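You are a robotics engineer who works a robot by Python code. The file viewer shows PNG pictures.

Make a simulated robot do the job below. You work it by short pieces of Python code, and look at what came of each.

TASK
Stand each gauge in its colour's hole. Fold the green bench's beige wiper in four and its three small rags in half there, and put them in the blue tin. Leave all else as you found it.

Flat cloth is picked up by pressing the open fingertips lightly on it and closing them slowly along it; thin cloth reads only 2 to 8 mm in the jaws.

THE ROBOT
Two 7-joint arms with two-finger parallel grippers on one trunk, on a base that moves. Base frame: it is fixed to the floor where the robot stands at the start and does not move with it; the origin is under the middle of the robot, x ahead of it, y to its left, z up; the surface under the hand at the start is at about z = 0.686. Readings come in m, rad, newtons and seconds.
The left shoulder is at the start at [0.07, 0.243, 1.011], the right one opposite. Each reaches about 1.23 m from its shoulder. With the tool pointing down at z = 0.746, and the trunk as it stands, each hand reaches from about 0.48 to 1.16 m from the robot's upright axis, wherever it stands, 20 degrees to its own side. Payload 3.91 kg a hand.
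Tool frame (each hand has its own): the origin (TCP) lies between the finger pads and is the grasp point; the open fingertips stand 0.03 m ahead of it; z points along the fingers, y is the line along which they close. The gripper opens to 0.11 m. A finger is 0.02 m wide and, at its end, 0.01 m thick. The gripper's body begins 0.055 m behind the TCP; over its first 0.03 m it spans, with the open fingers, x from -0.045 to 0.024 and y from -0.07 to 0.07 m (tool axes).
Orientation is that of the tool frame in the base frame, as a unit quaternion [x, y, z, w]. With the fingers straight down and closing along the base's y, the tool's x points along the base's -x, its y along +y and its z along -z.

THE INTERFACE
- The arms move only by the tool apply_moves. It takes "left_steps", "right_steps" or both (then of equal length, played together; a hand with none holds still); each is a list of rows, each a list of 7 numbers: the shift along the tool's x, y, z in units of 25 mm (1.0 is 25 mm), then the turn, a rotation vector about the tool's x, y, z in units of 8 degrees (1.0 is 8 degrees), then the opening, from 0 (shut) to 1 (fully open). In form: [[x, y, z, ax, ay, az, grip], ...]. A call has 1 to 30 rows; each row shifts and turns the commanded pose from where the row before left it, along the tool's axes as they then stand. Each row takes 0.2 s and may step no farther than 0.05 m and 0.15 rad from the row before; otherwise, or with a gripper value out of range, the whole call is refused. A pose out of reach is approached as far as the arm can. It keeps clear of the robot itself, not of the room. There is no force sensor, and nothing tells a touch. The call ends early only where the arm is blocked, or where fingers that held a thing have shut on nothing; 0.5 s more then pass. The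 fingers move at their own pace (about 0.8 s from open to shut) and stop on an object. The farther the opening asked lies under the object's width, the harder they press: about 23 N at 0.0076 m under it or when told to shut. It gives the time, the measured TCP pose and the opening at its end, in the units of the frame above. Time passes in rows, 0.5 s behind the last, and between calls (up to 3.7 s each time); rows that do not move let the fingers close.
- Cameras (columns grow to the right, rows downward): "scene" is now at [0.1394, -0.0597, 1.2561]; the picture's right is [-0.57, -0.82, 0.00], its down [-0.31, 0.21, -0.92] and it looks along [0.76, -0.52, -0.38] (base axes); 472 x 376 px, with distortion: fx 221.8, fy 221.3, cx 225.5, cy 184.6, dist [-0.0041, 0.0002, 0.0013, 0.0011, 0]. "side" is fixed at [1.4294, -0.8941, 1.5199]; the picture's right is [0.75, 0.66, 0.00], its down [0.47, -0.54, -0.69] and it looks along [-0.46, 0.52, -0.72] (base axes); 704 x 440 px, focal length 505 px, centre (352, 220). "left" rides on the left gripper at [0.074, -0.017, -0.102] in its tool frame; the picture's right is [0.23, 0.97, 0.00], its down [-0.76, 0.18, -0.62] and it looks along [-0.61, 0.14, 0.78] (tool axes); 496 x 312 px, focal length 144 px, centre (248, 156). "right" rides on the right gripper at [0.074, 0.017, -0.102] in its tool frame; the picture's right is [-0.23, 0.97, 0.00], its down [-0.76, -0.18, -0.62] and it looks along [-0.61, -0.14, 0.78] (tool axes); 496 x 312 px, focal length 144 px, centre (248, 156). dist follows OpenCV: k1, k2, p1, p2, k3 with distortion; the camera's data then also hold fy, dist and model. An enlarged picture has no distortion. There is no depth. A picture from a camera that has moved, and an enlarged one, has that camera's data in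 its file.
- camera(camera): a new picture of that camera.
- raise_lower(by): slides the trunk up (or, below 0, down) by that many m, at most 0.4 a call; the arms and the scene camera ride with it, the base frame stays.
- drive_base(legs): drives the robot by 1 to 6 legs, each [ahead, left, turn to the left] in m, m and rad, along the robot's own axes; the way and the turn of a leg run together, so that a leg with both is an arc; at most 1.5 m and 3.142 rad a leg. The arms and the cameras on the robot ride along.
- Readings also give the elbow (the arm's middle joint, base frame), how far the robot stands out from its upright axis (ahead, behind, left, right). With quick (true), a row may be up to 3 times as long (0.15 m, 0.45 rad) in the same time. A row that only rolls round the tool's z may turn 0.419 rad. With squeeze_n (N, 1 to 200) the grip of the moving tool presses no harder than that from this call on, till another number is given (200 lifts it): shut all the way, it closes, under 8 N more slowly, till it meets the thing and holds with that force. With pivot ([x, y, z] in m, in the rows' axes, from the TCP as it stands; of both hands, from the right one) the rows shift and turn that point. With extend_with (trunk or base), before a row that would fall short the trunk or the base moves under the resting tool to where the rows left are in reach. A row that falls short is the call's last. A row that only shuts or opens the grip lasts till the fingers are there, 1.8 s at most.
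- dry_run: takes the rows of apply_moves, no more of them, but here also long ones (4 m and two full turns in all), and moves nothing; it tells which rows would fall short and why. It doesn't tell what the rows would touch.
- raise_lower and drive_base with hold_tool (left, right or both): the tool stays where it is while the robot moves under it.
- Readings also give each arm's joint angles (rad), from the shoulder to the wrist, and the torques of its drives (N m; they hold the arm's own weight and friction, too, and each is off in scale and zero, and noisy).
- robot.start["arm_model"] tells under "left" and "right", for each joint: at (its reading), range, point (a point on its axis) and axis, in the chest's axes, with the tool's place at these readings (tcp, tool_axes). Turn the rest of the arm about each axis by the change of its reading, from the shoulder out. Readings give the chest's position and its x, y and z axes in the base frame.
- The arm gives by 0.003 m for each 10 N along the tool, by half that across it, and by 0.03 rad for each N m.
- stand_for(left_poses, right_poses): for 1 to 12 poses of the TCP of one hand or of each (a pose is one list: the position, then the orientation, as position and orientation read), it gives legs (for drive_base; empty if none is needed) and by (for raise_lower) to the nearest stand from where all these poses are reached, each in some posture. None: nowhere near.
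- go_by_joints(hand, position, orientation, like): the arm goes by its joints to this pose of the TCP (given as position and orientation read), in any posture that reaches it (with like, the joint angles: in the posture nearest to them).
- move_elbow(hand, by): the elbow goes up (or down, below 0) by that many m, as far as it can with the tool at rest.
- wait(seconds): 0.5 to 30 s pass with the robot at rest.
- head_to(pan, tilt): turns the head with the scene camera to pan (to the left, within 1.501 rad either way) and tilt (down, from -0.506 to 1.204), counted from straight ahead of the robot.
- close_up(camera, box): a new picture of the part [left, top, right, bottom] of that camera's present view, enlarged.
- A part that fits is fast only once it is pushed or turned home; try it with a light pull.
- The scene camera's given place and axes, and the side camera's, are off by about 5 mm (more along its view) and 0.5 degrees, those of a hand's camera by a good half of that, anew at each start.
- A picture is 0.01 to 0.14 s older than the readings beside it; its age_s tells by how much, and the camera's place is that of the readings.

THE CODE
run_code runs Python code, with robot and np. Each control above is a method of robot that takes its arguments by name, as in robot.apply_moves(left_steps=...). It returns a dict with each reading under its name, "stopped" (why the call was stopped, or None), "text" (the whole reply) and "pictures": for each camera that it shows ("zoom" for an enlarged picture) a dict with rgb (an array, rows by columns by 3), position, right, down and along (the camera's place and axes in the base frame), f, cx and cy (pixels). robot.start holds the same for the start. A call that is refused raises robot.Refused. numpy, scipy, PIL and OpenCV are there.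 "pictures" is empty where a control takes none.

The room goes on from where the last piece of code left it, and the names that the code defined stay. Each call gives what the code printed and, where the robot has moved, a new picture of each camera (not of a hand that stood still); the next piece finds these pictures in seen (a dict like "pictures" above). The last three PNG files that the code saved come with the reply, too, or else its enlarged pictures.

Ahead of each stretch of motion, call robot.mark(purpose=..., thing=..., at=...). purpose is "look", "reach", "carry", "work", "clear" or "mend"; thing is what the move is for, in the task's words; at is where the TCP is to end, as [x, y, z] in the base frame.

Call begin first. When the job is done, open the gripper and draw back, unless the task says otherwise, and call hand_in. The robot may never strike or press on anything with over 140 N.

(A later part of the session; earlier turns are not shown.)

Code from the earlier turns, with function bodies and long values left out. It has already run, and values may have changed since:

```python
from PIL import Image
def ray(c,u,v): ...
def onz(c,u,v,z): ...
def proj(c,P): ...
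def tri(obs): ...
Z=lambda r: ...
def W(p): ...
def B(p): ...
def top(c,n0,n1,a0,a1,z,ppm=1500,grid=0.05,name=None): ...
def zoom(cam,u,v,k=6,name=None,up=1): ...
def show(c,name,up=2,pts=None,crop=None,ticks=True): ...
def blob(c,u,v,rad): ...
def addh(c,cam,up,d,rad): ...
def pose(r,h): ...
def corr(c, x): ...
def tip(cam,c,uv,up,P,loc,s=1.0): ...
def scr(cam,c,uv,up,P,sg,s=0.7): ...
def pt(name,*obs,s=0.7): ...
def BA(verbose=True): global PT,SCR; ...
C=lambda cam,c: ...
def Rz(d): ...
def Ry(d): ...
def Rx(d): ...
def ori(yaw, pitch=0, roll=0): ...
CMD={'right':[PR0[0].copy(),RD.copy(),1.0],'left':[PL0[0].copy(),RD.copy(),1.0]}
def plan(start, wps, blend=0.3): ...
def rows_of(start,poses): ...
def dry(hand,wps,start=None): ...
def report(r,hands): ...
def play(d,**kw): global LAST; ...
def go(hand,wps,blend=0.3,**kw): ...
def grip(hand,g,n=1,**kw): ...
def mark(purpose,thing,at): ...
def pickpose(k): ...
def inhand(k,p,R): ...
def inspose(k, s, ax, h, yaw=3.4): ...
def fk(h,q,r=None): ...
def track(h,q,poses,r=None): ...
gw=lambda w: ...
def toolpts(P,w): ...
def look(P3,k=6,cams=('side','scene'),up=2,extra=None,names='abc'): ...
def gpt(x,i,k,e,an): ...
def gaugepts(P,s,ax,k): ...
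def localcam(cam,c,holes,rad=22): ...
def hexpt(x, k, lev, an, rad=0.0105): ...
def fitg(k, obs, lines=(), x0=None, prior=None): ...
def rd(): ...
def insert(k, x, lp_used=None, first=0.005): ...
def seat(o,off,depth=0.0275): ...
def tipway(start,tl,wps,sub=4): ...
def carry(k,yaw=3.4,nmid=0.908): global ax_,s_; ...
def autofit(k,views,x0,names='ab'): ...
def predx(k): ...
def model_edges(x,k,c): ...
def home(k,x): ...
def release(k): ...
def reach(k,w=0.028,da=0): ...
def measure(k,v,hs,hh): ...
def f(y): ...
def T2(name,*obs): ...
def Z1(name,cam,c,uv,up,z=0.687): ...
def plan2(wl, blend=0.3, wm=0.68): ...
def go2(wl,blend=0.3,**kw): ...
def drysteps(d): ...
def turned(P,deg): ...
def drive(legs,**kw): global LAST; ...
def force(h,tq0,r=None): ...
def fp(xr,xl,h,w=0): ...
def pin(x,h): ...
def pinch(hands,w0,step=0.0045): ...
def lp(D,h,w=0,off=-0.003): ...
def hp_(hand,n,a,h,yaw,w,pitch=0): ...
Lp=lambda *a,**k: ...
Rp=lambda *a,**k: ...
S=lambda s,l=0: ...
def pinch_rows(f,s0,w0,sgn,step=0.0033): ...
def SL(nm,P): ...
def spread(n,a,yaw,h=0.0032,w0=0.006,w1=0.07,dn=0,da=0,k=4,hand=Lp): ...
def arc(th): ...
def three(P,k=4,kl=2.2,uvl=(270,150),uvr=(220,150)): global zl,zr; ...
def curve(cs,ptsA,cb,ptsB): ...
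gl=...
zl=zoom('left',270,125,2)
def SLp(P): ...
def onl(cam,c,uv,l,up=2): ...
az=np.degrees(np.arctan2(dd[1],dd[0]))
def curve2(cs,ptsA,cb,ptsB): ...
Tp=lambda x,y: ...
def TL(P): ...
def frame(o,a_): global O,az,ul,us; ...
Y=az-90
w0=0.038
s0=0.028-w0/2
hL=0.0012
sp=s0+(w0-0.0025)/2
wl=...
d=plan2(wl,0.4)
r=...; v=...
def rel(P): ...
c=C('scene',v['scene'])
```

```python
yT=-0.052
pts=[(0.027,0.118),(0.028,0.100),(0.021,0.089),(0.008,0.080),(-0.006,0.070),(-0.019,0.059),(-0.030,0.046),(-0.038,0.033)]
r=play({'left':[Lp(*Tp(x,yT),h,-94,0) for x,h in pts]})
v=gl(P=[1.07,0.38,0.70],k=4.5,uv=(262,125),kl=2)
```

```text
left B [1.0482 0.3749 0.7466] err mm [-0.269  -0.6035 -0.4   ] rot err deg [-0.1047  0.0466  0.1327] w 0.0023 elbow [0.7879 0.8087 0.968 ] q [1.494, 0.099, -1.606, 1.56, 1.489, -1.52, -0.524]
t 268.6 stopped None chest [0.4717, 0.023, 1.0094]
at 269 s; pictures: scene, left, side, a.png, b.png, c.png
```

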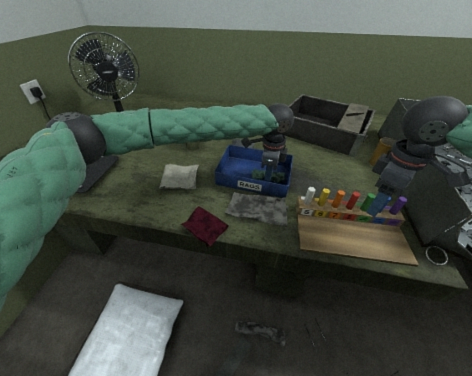

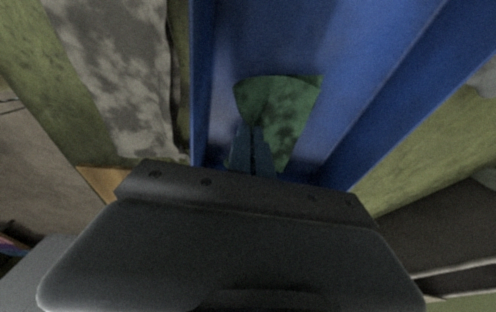

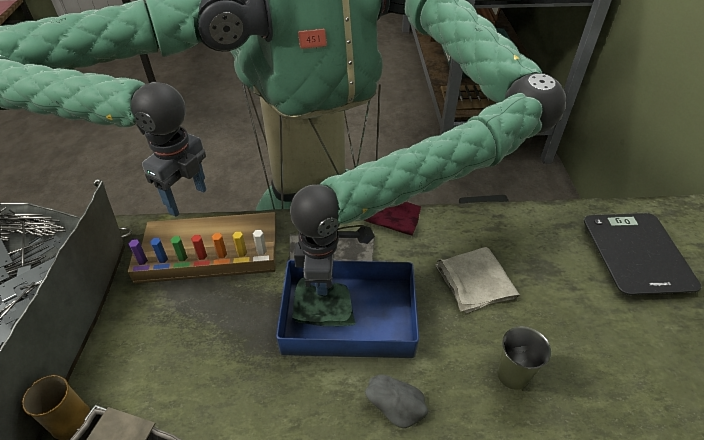

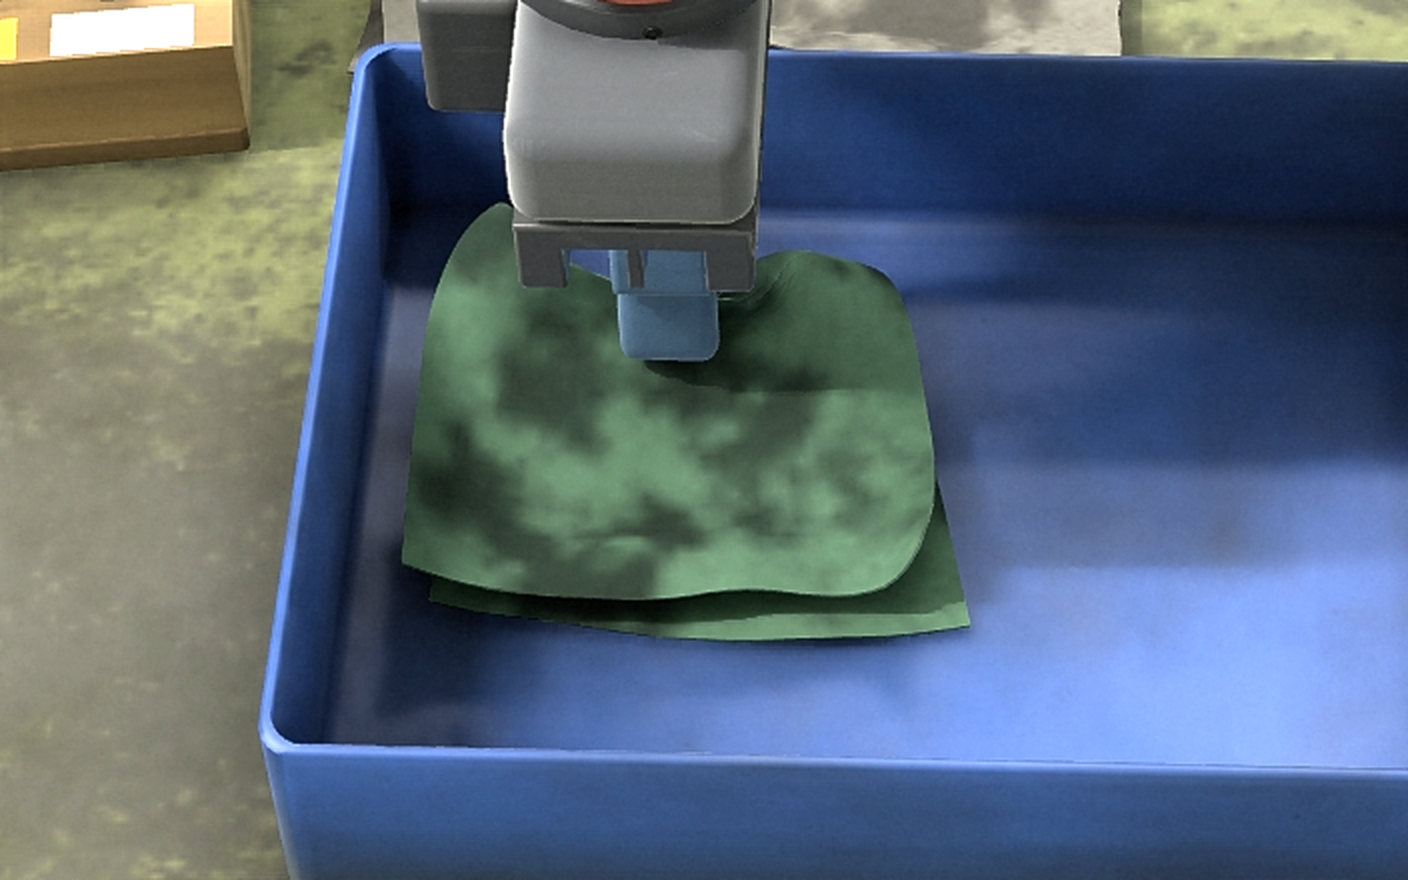

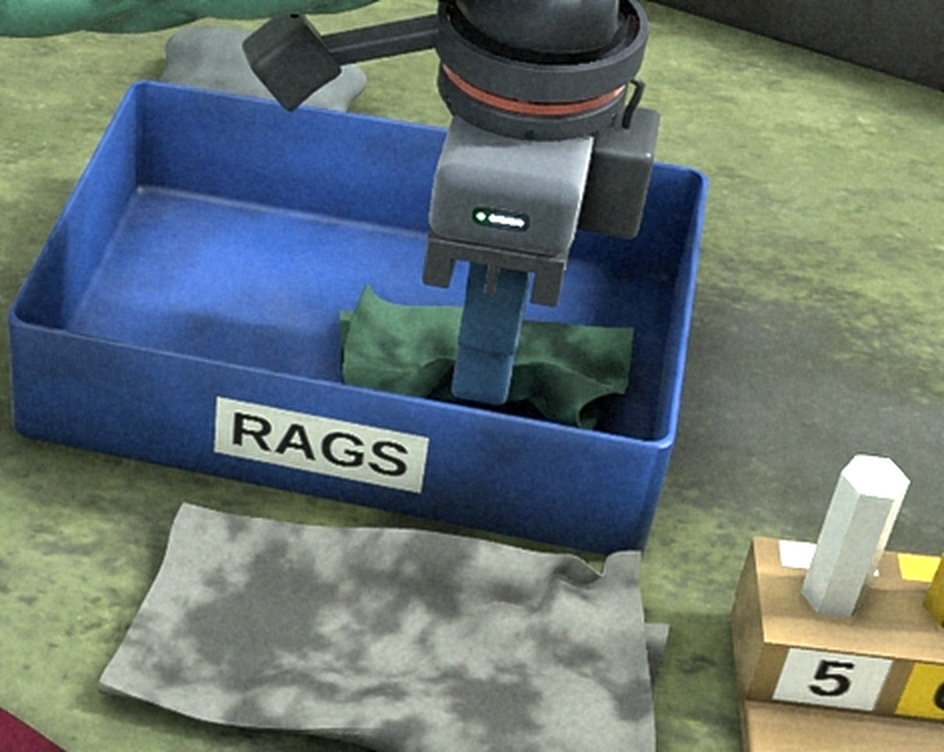

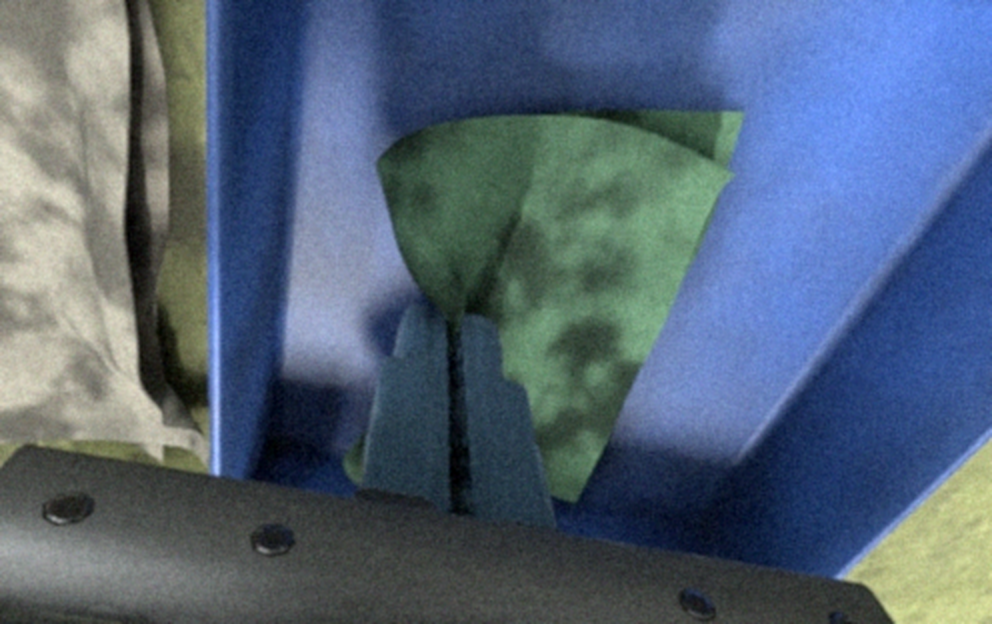

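```python
pts=[(-0.043,0.022),(-0.046,0.012),(-0.047,0.008)]
r=play({'left':[Lp(*Tp(x,yT),h,-94,0) for x,h in pts]})
mark('clear','green rag',Lp(*Tp(-0.03,yT),0.06,-94,0.02)[0])
r=play({'left':[Lp(*Tp(-0.049,yT),0.0082,-94,0.011),Lp(*Tp(-0.051,yT),0.009,-94,0.022),Lp(*Tp(-0.051,yT),0.02,-94,0.022),Lp(*Tp(-0.049,yT),0.04,-94,0.022),Lp(*Tp(-0.04,yT),0.058,-94,0.022)]})
v=gl(P=[1.07,0.38,0.70],k=4.5,uv=(262,125),kl=2)
```

```text
left B [1.0394 0.3752 0.7233] err mm [-0.137  -0.8907  1.3   ] rot err deg [-0.2559 -0.0115 -0.0142] w 0.0023 elbow [0.785  0.8114 0.953 ] q [1.47, 0.106, -1.62, 1.576, 1.464, -1.504, -0.511]
t 269.5 stopped None chest [0.4714, 0.0233, 1.0095]
left B [1.0462 0.3751 0.7718] err mm [-0.2584 -0.4948 -0.2   ] rot err deg [-0.2559 -0.0115 -0.0142] w 0.0223 elbow [0.7871 0.8108 0.98  ] q [1.513, 0.103, -1.583, 1.571, 1.508, -1.545, -0.518]
t 271.2 stopped None chest [0.4717, 0.023, 1.0111]
at 271 s; pictures: scene, left, side, a.png, b.png, c.png
```

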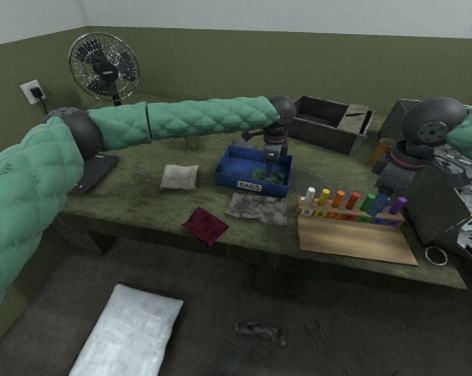

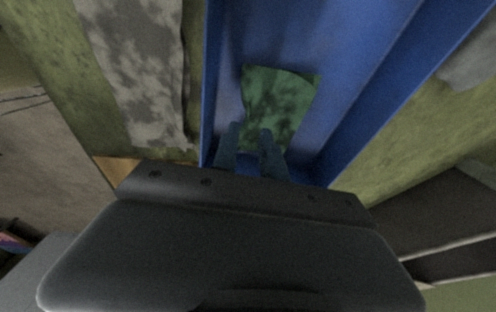

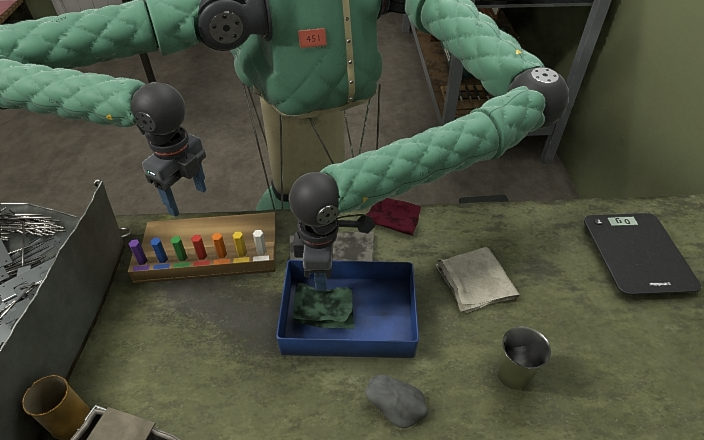

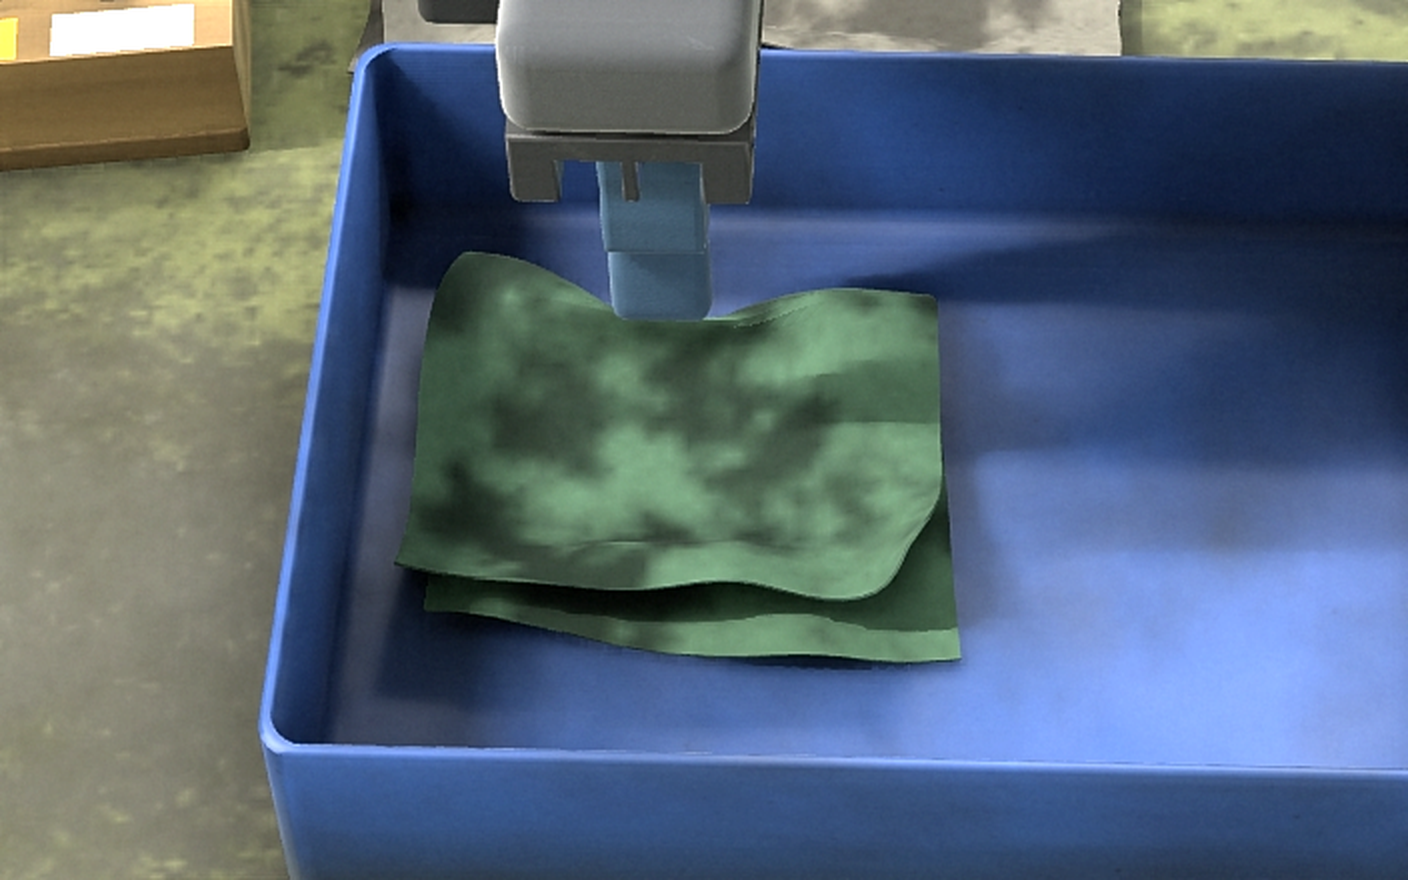

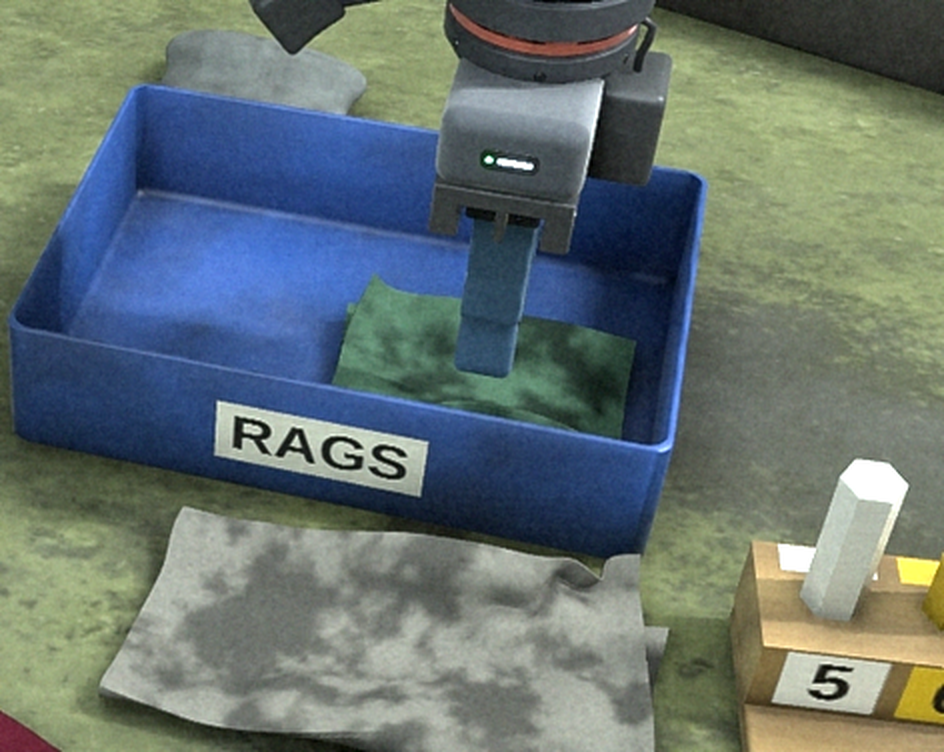

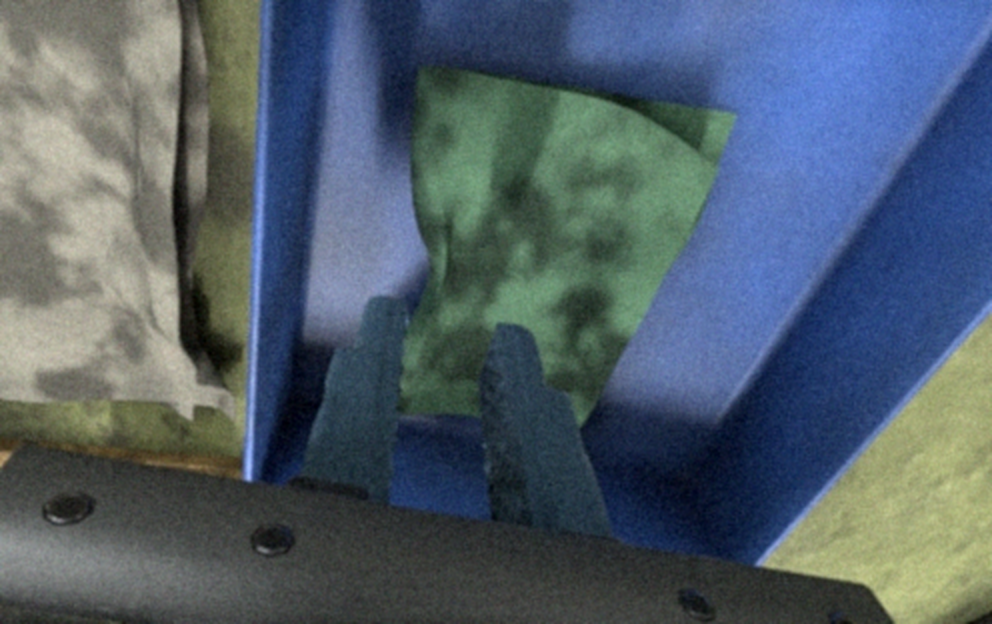

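```python
for nm,P in [('lowL',T2('lowL',('side',v['side'],(961,658),2),('left',zl,(736,114),2))),('topL',T2('topL',('scene',v['scene'],(375,273),2),('left',zl,(719,166),2))),
             ('topR',T2('topR',('side',v['side'],(395,563),2),('scene',v['scene'],(636,341),2))),('creaseL',T2('creaseL',('side',v['side'],(936,298),2),('left',zl,(419,68),2))),('lowR',Z1('lowR','side',v['side'],(425,610),2,0.692))]: print(nm,TL(P))
v=look(W([0.84,0.53,0.69]),k=5)
ims=[top(C(cam,v[cam]),0.74,0.95,0.43,0.64,0.694,3000,0.05) for cam in ['scene','side']]
Image.fromarray(np.clip(np.hstack(ims)*1.8,0,255).astype(np.uint8)).save('c.png')
```

```text
lowL [1.1204 0.4337 0.6901] 0.0
topL [1.1095 0.424  0.7162] 0.3
topR [1.1014 0.315  0.7057] 0.2
creaseL [1.0308 0.4317 0.6963] 1.0
lowR [1.1045 0.3201 0.692 ]
lowL [0.0297 0.0111]
topL [0.0195 0.0006]
topR [ 0.019  -0.1086]
creaseL [-0.0596  0.0028]
lowR [ 0.0217 -0.1033]
at 271 s; pictures: a.png, b.png, c.png
```

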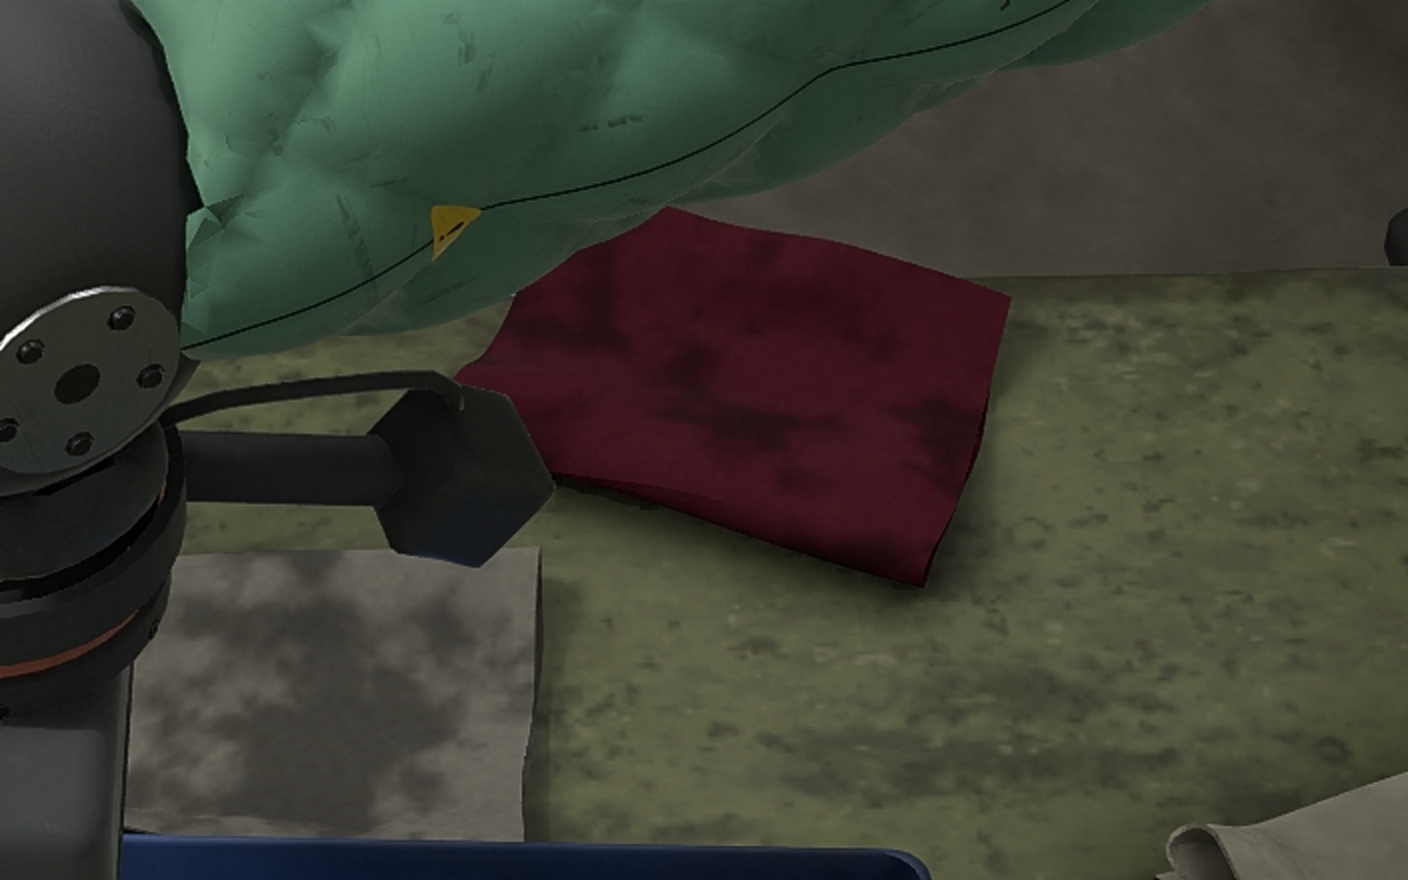

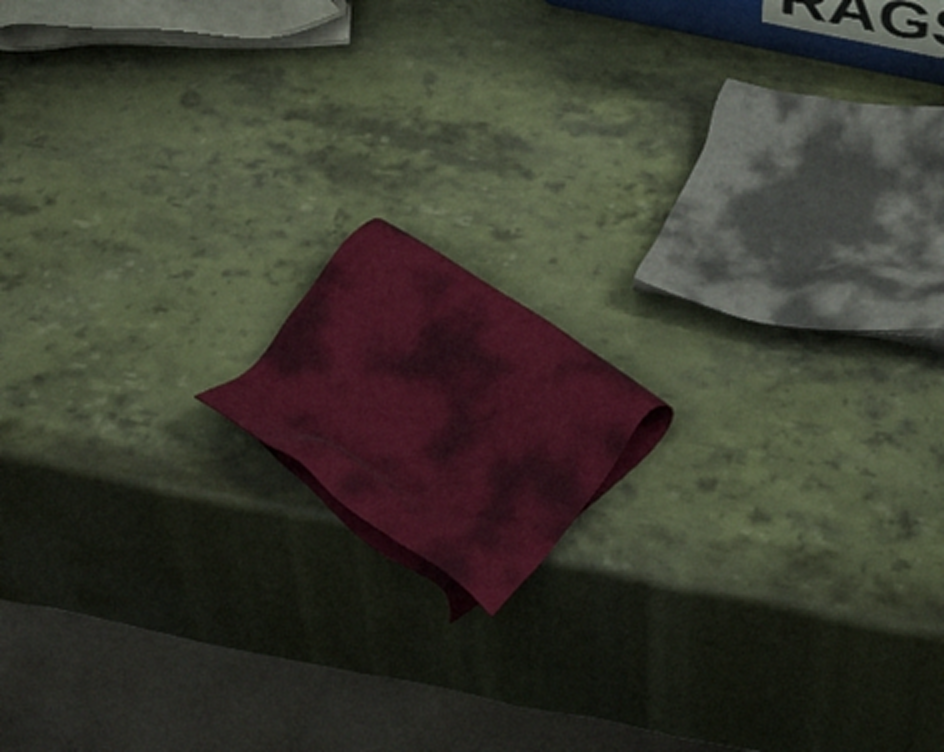

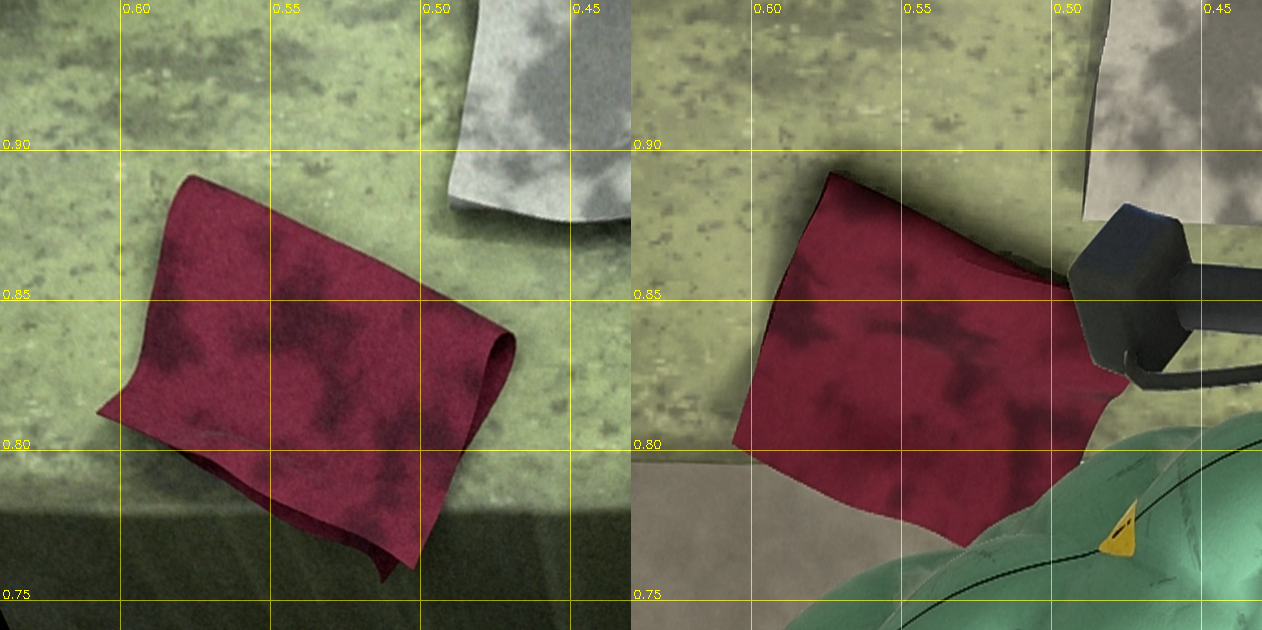

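```python
mark('work','green rag',Lp(*Tp(0.003,-0.007),0.007,-94,0.012)[0])
r=go2([({'left':Lp(*Tp(-0.022,-0.022),0.022,-94,0.012)},0.1),({'left':Lp(*Tp(-0.004,-0.011),0.013,-94,0.012)},0.06),({'left':Lp(*Tp(0.004,-0.007),0.0068,-94,0.012)},0.03)],0.15)
frame((0.8665,0.521),153)
Y=az-270;w0=0.038;s0=0.028-w0/2
mark('reach','red rag',Lp(*S(s0),0.001,Y,w0)[0])
wl=[({'left':Lp(*Tp(0.002,-0.006),0.03,-94,0.014)},0.09),({'left':Lp(*Tp(-0.02,0.005),0.088,-97,0.02)},0.15),({'left':Lp(0.95,0.49,0.092,-108,0.032)},0.2),({'left':Lp(*S(s0),0.06,Y,w0)},0.17),({'left':Lp(*S(s0),0.03,Y,w0)},0.1)]
d=plan2(wl,0.3)
r=drysteps(d)
if 'every row' in r['text']:
    r=play(d)
    v=gl(P=[0.95,0.46,0.70],k=2.6,uv=(248,115),kl=2)
```

```text
left B [1.0931 0.4159 0.7228] err mm [-0.4065 -1.5399  2.    ] rot err deg [-0.2208  0.3491 -0.0142] w 0.0113 elbow [0.7842 0.815  0.957 ] q [1.473, 0.112, -1.616, 1.449, 1.48, -1.497, -0.646]
t 273.1 stopped None chest [0.4713, 0.0233, 1.0106]
every row is in reach
left B [0.8584 0.5245 0.7436] err mm [-0.0966 -0.5547 -0.4   ] rot err deg [-0.2263 -0.12    0.1352] w 0.0383 elbow [0.6673 0.9904 0.968 ] q [1.484, 0.503, -1.635, 2.115, 1.443, -1.513, -0.771]
t 275.8 stopped None chest [0.4721, 0.0247, 1.0128]
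at 276 s; pictures: scene, left, side, a.png, b.png, c.png
```

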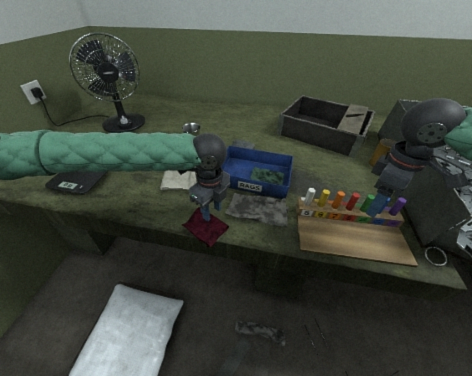

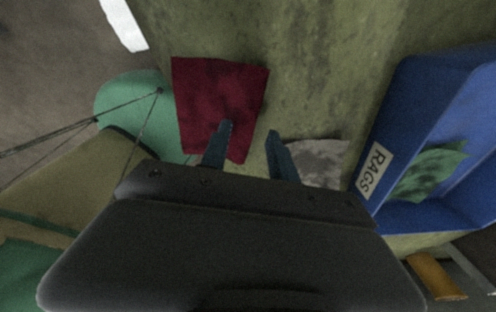

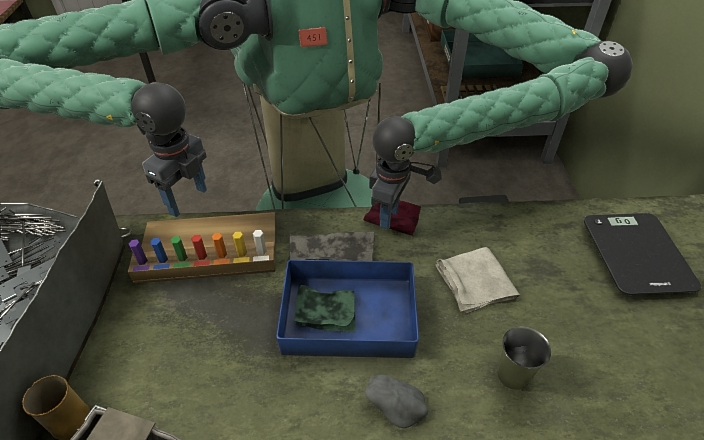

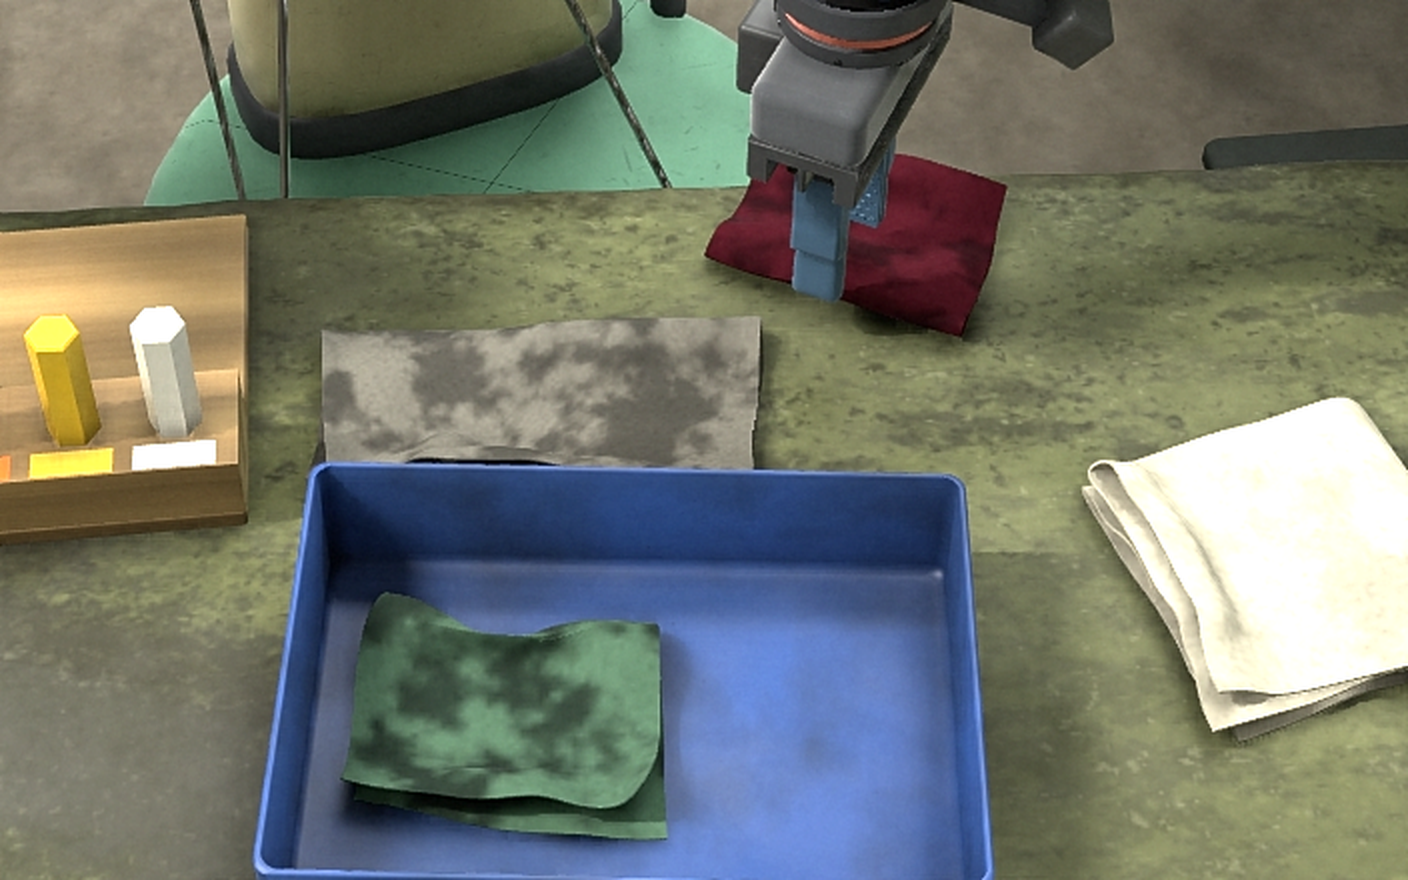

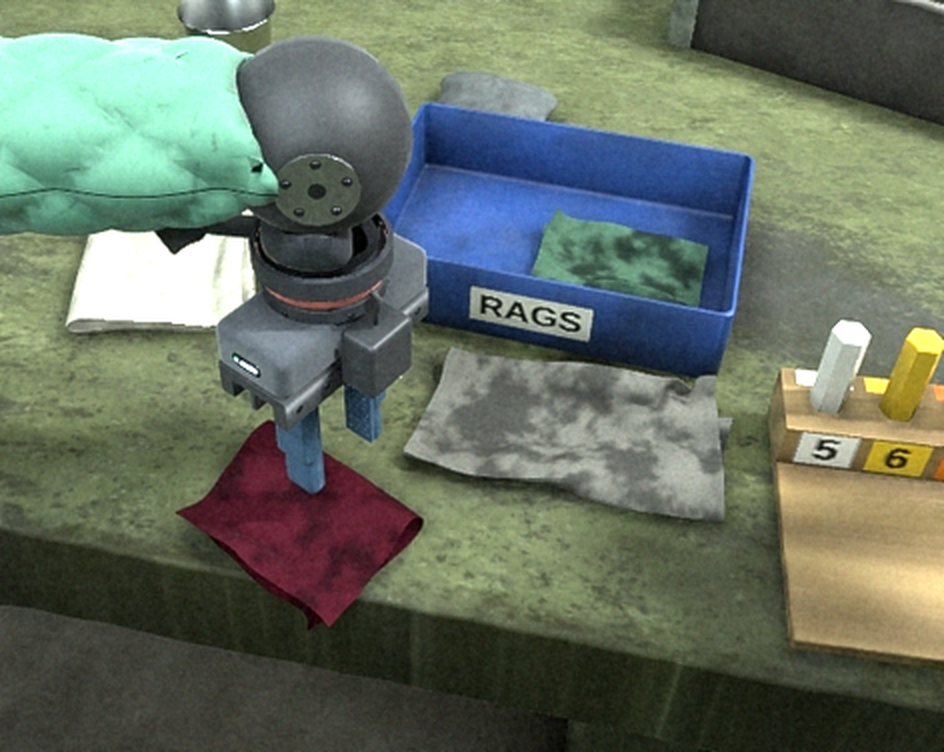

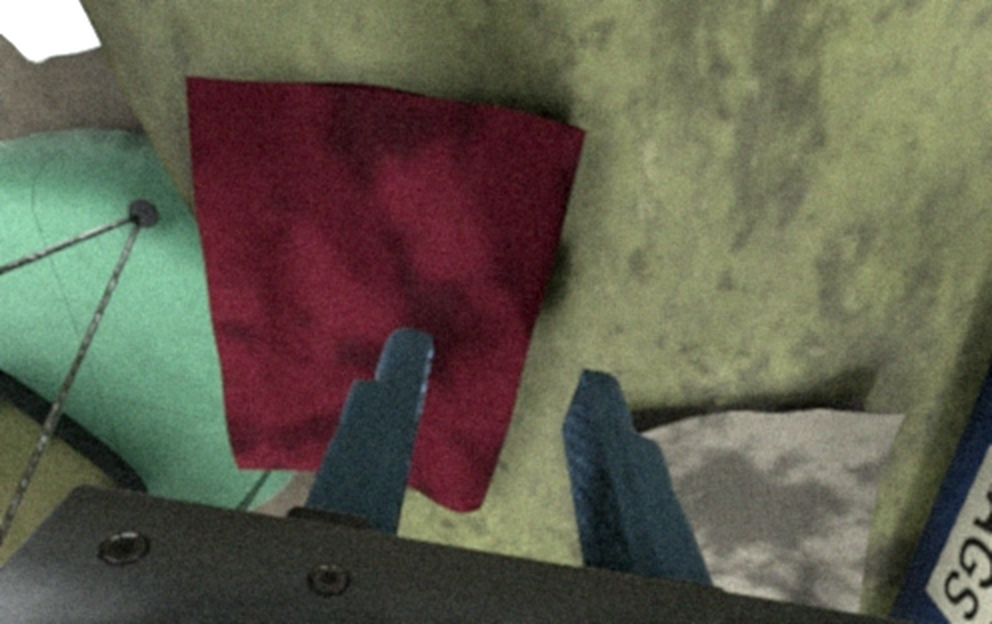

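```python
hL=0.0012
d=plan2([({'left':Lp(*S(s0),0.012,Y,w0)},0.07),({'left':Lp(*S(s0),hL,Y,w0)},0.03)],0.2)
d['left']+=[Lp(*S(s0),hL-0.0001,Y,w0)]
d['left']+=pinch_rows(lambda s,w:Lp(*S(s),hL,Y,w),s0,w0,1)
d['left']+=[d['left'][-1]]
r=play(d)
v=gl(P=[0.84,0.53,0.70],k=5,uv=(240,115),kl=2.2)
```

```text
left B [0.8434 0.5315 0.7185] err mm [ 0.7459 -1.6608  3.3   ] rot err deg [-0.2264 -0.1201 -0.2049] w 0.0023 elbow [0.658 0.998 0.953] q [1.452, 0.525, -1.658, 2.14, 1.398, -1.497, -0.766]
t 279.3 stopped None chest [0.4714, 0.0251, 1.0127]
at 280 s; pictures: scene, left, side, a.png, b.png, c.png
```

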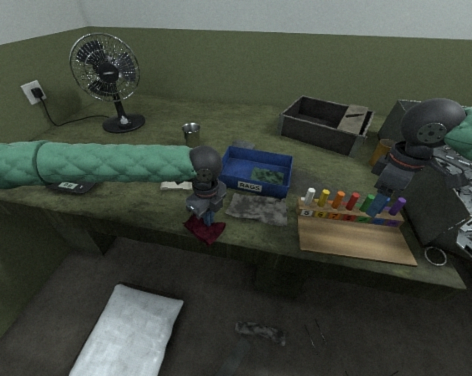

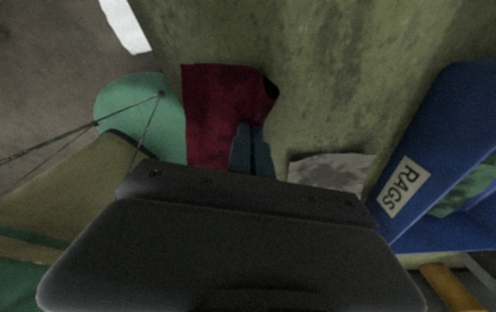

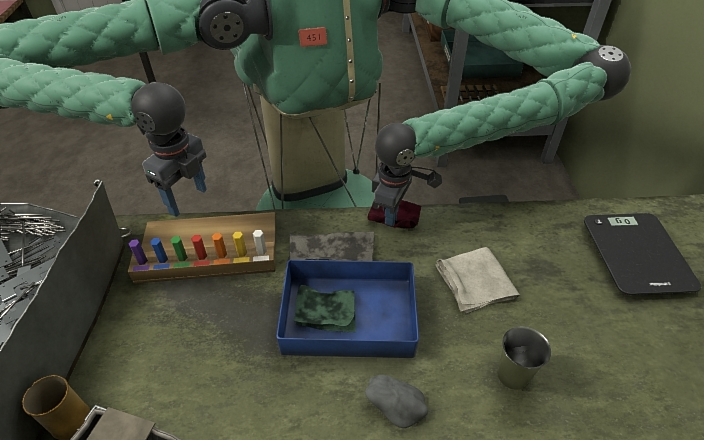

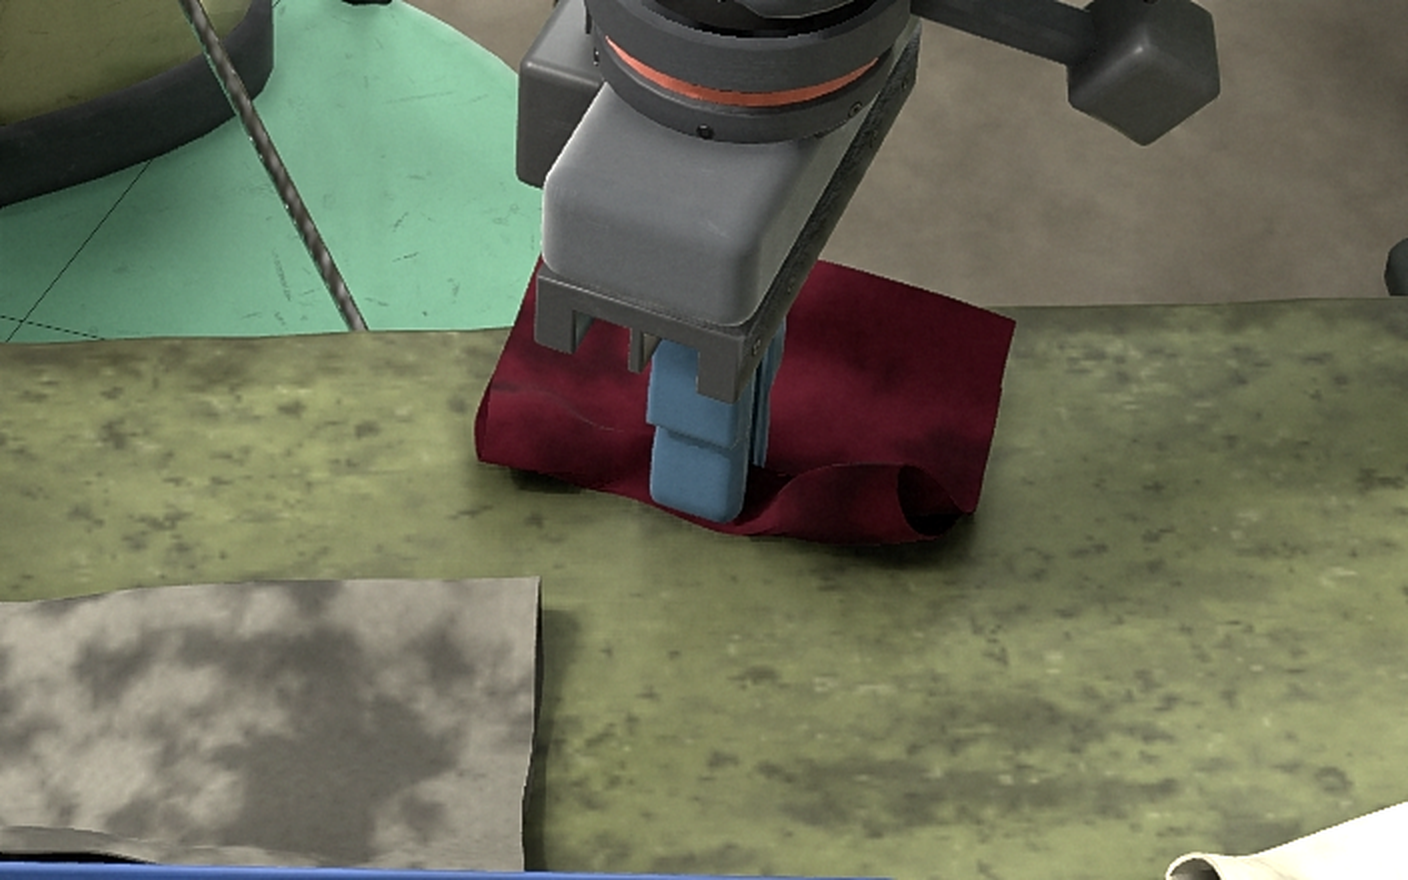

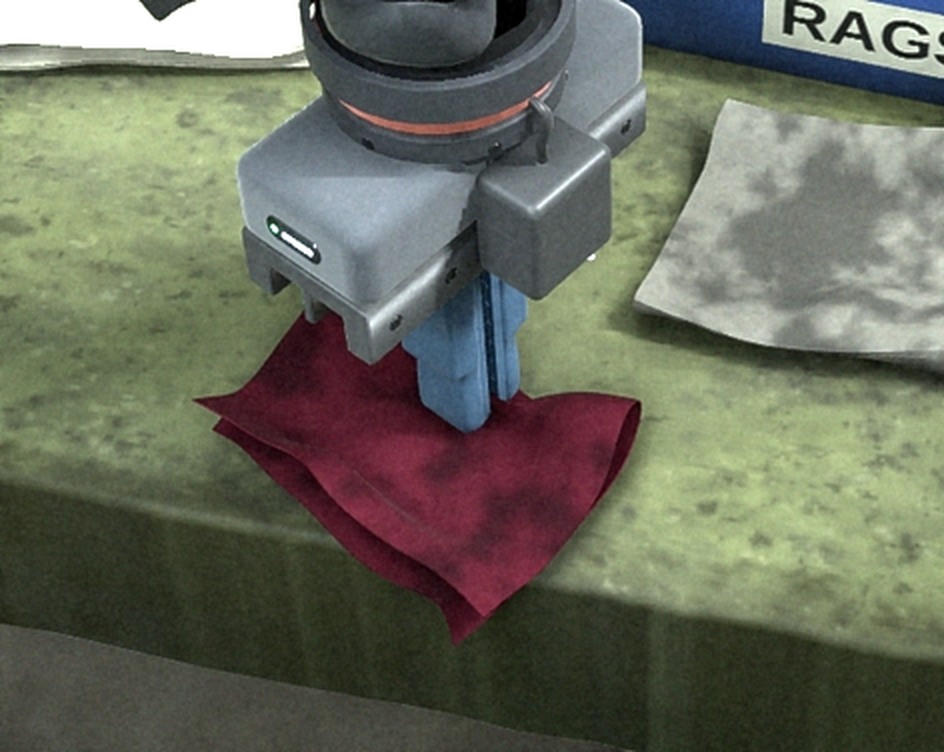

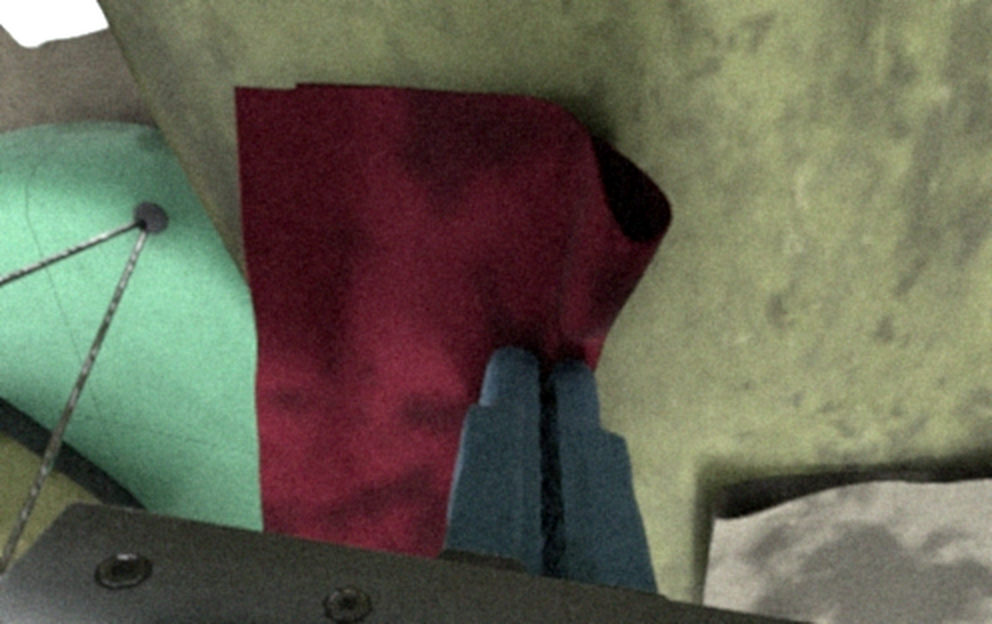

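```python
sp=s0+(w0-0.0025)/2
mark('carry','red rag',Lp(*Tp(0.045,-0.052),0.008,-94,0)[0])
wl=[({'left':Lp(*S(sp-0.002),0.008,Y,0)},0.04),({'left':Lp(0.88,0.555,0.035,Y+3,0)},0.08),({'left':Lp(0.915,0.555,0.11,Y+8,0)},0.12)]
r=go2(wl,0.3)
v=gl(P=[0.90,0.55,0.75],k=4,uv=(240,125),kl=2)
```

```text
left B [0.9148 0.5544 0.8239] err mm [-0.207  -0.5591 -0.1   ] rot err deg [ 0.0599  0.0977 -0.1785] w 0.0023 elbow [0.6672 0.9933 1.013 ] q [1.569, 0.51, -1.557, 2.002, 1.569, -1.581, -0.763]
t 282.1 stopped None chest [0.472, 0.0247, 1.0127]
at 283 s; pictures: scene, left, side, a.png, b.png, c.png
```

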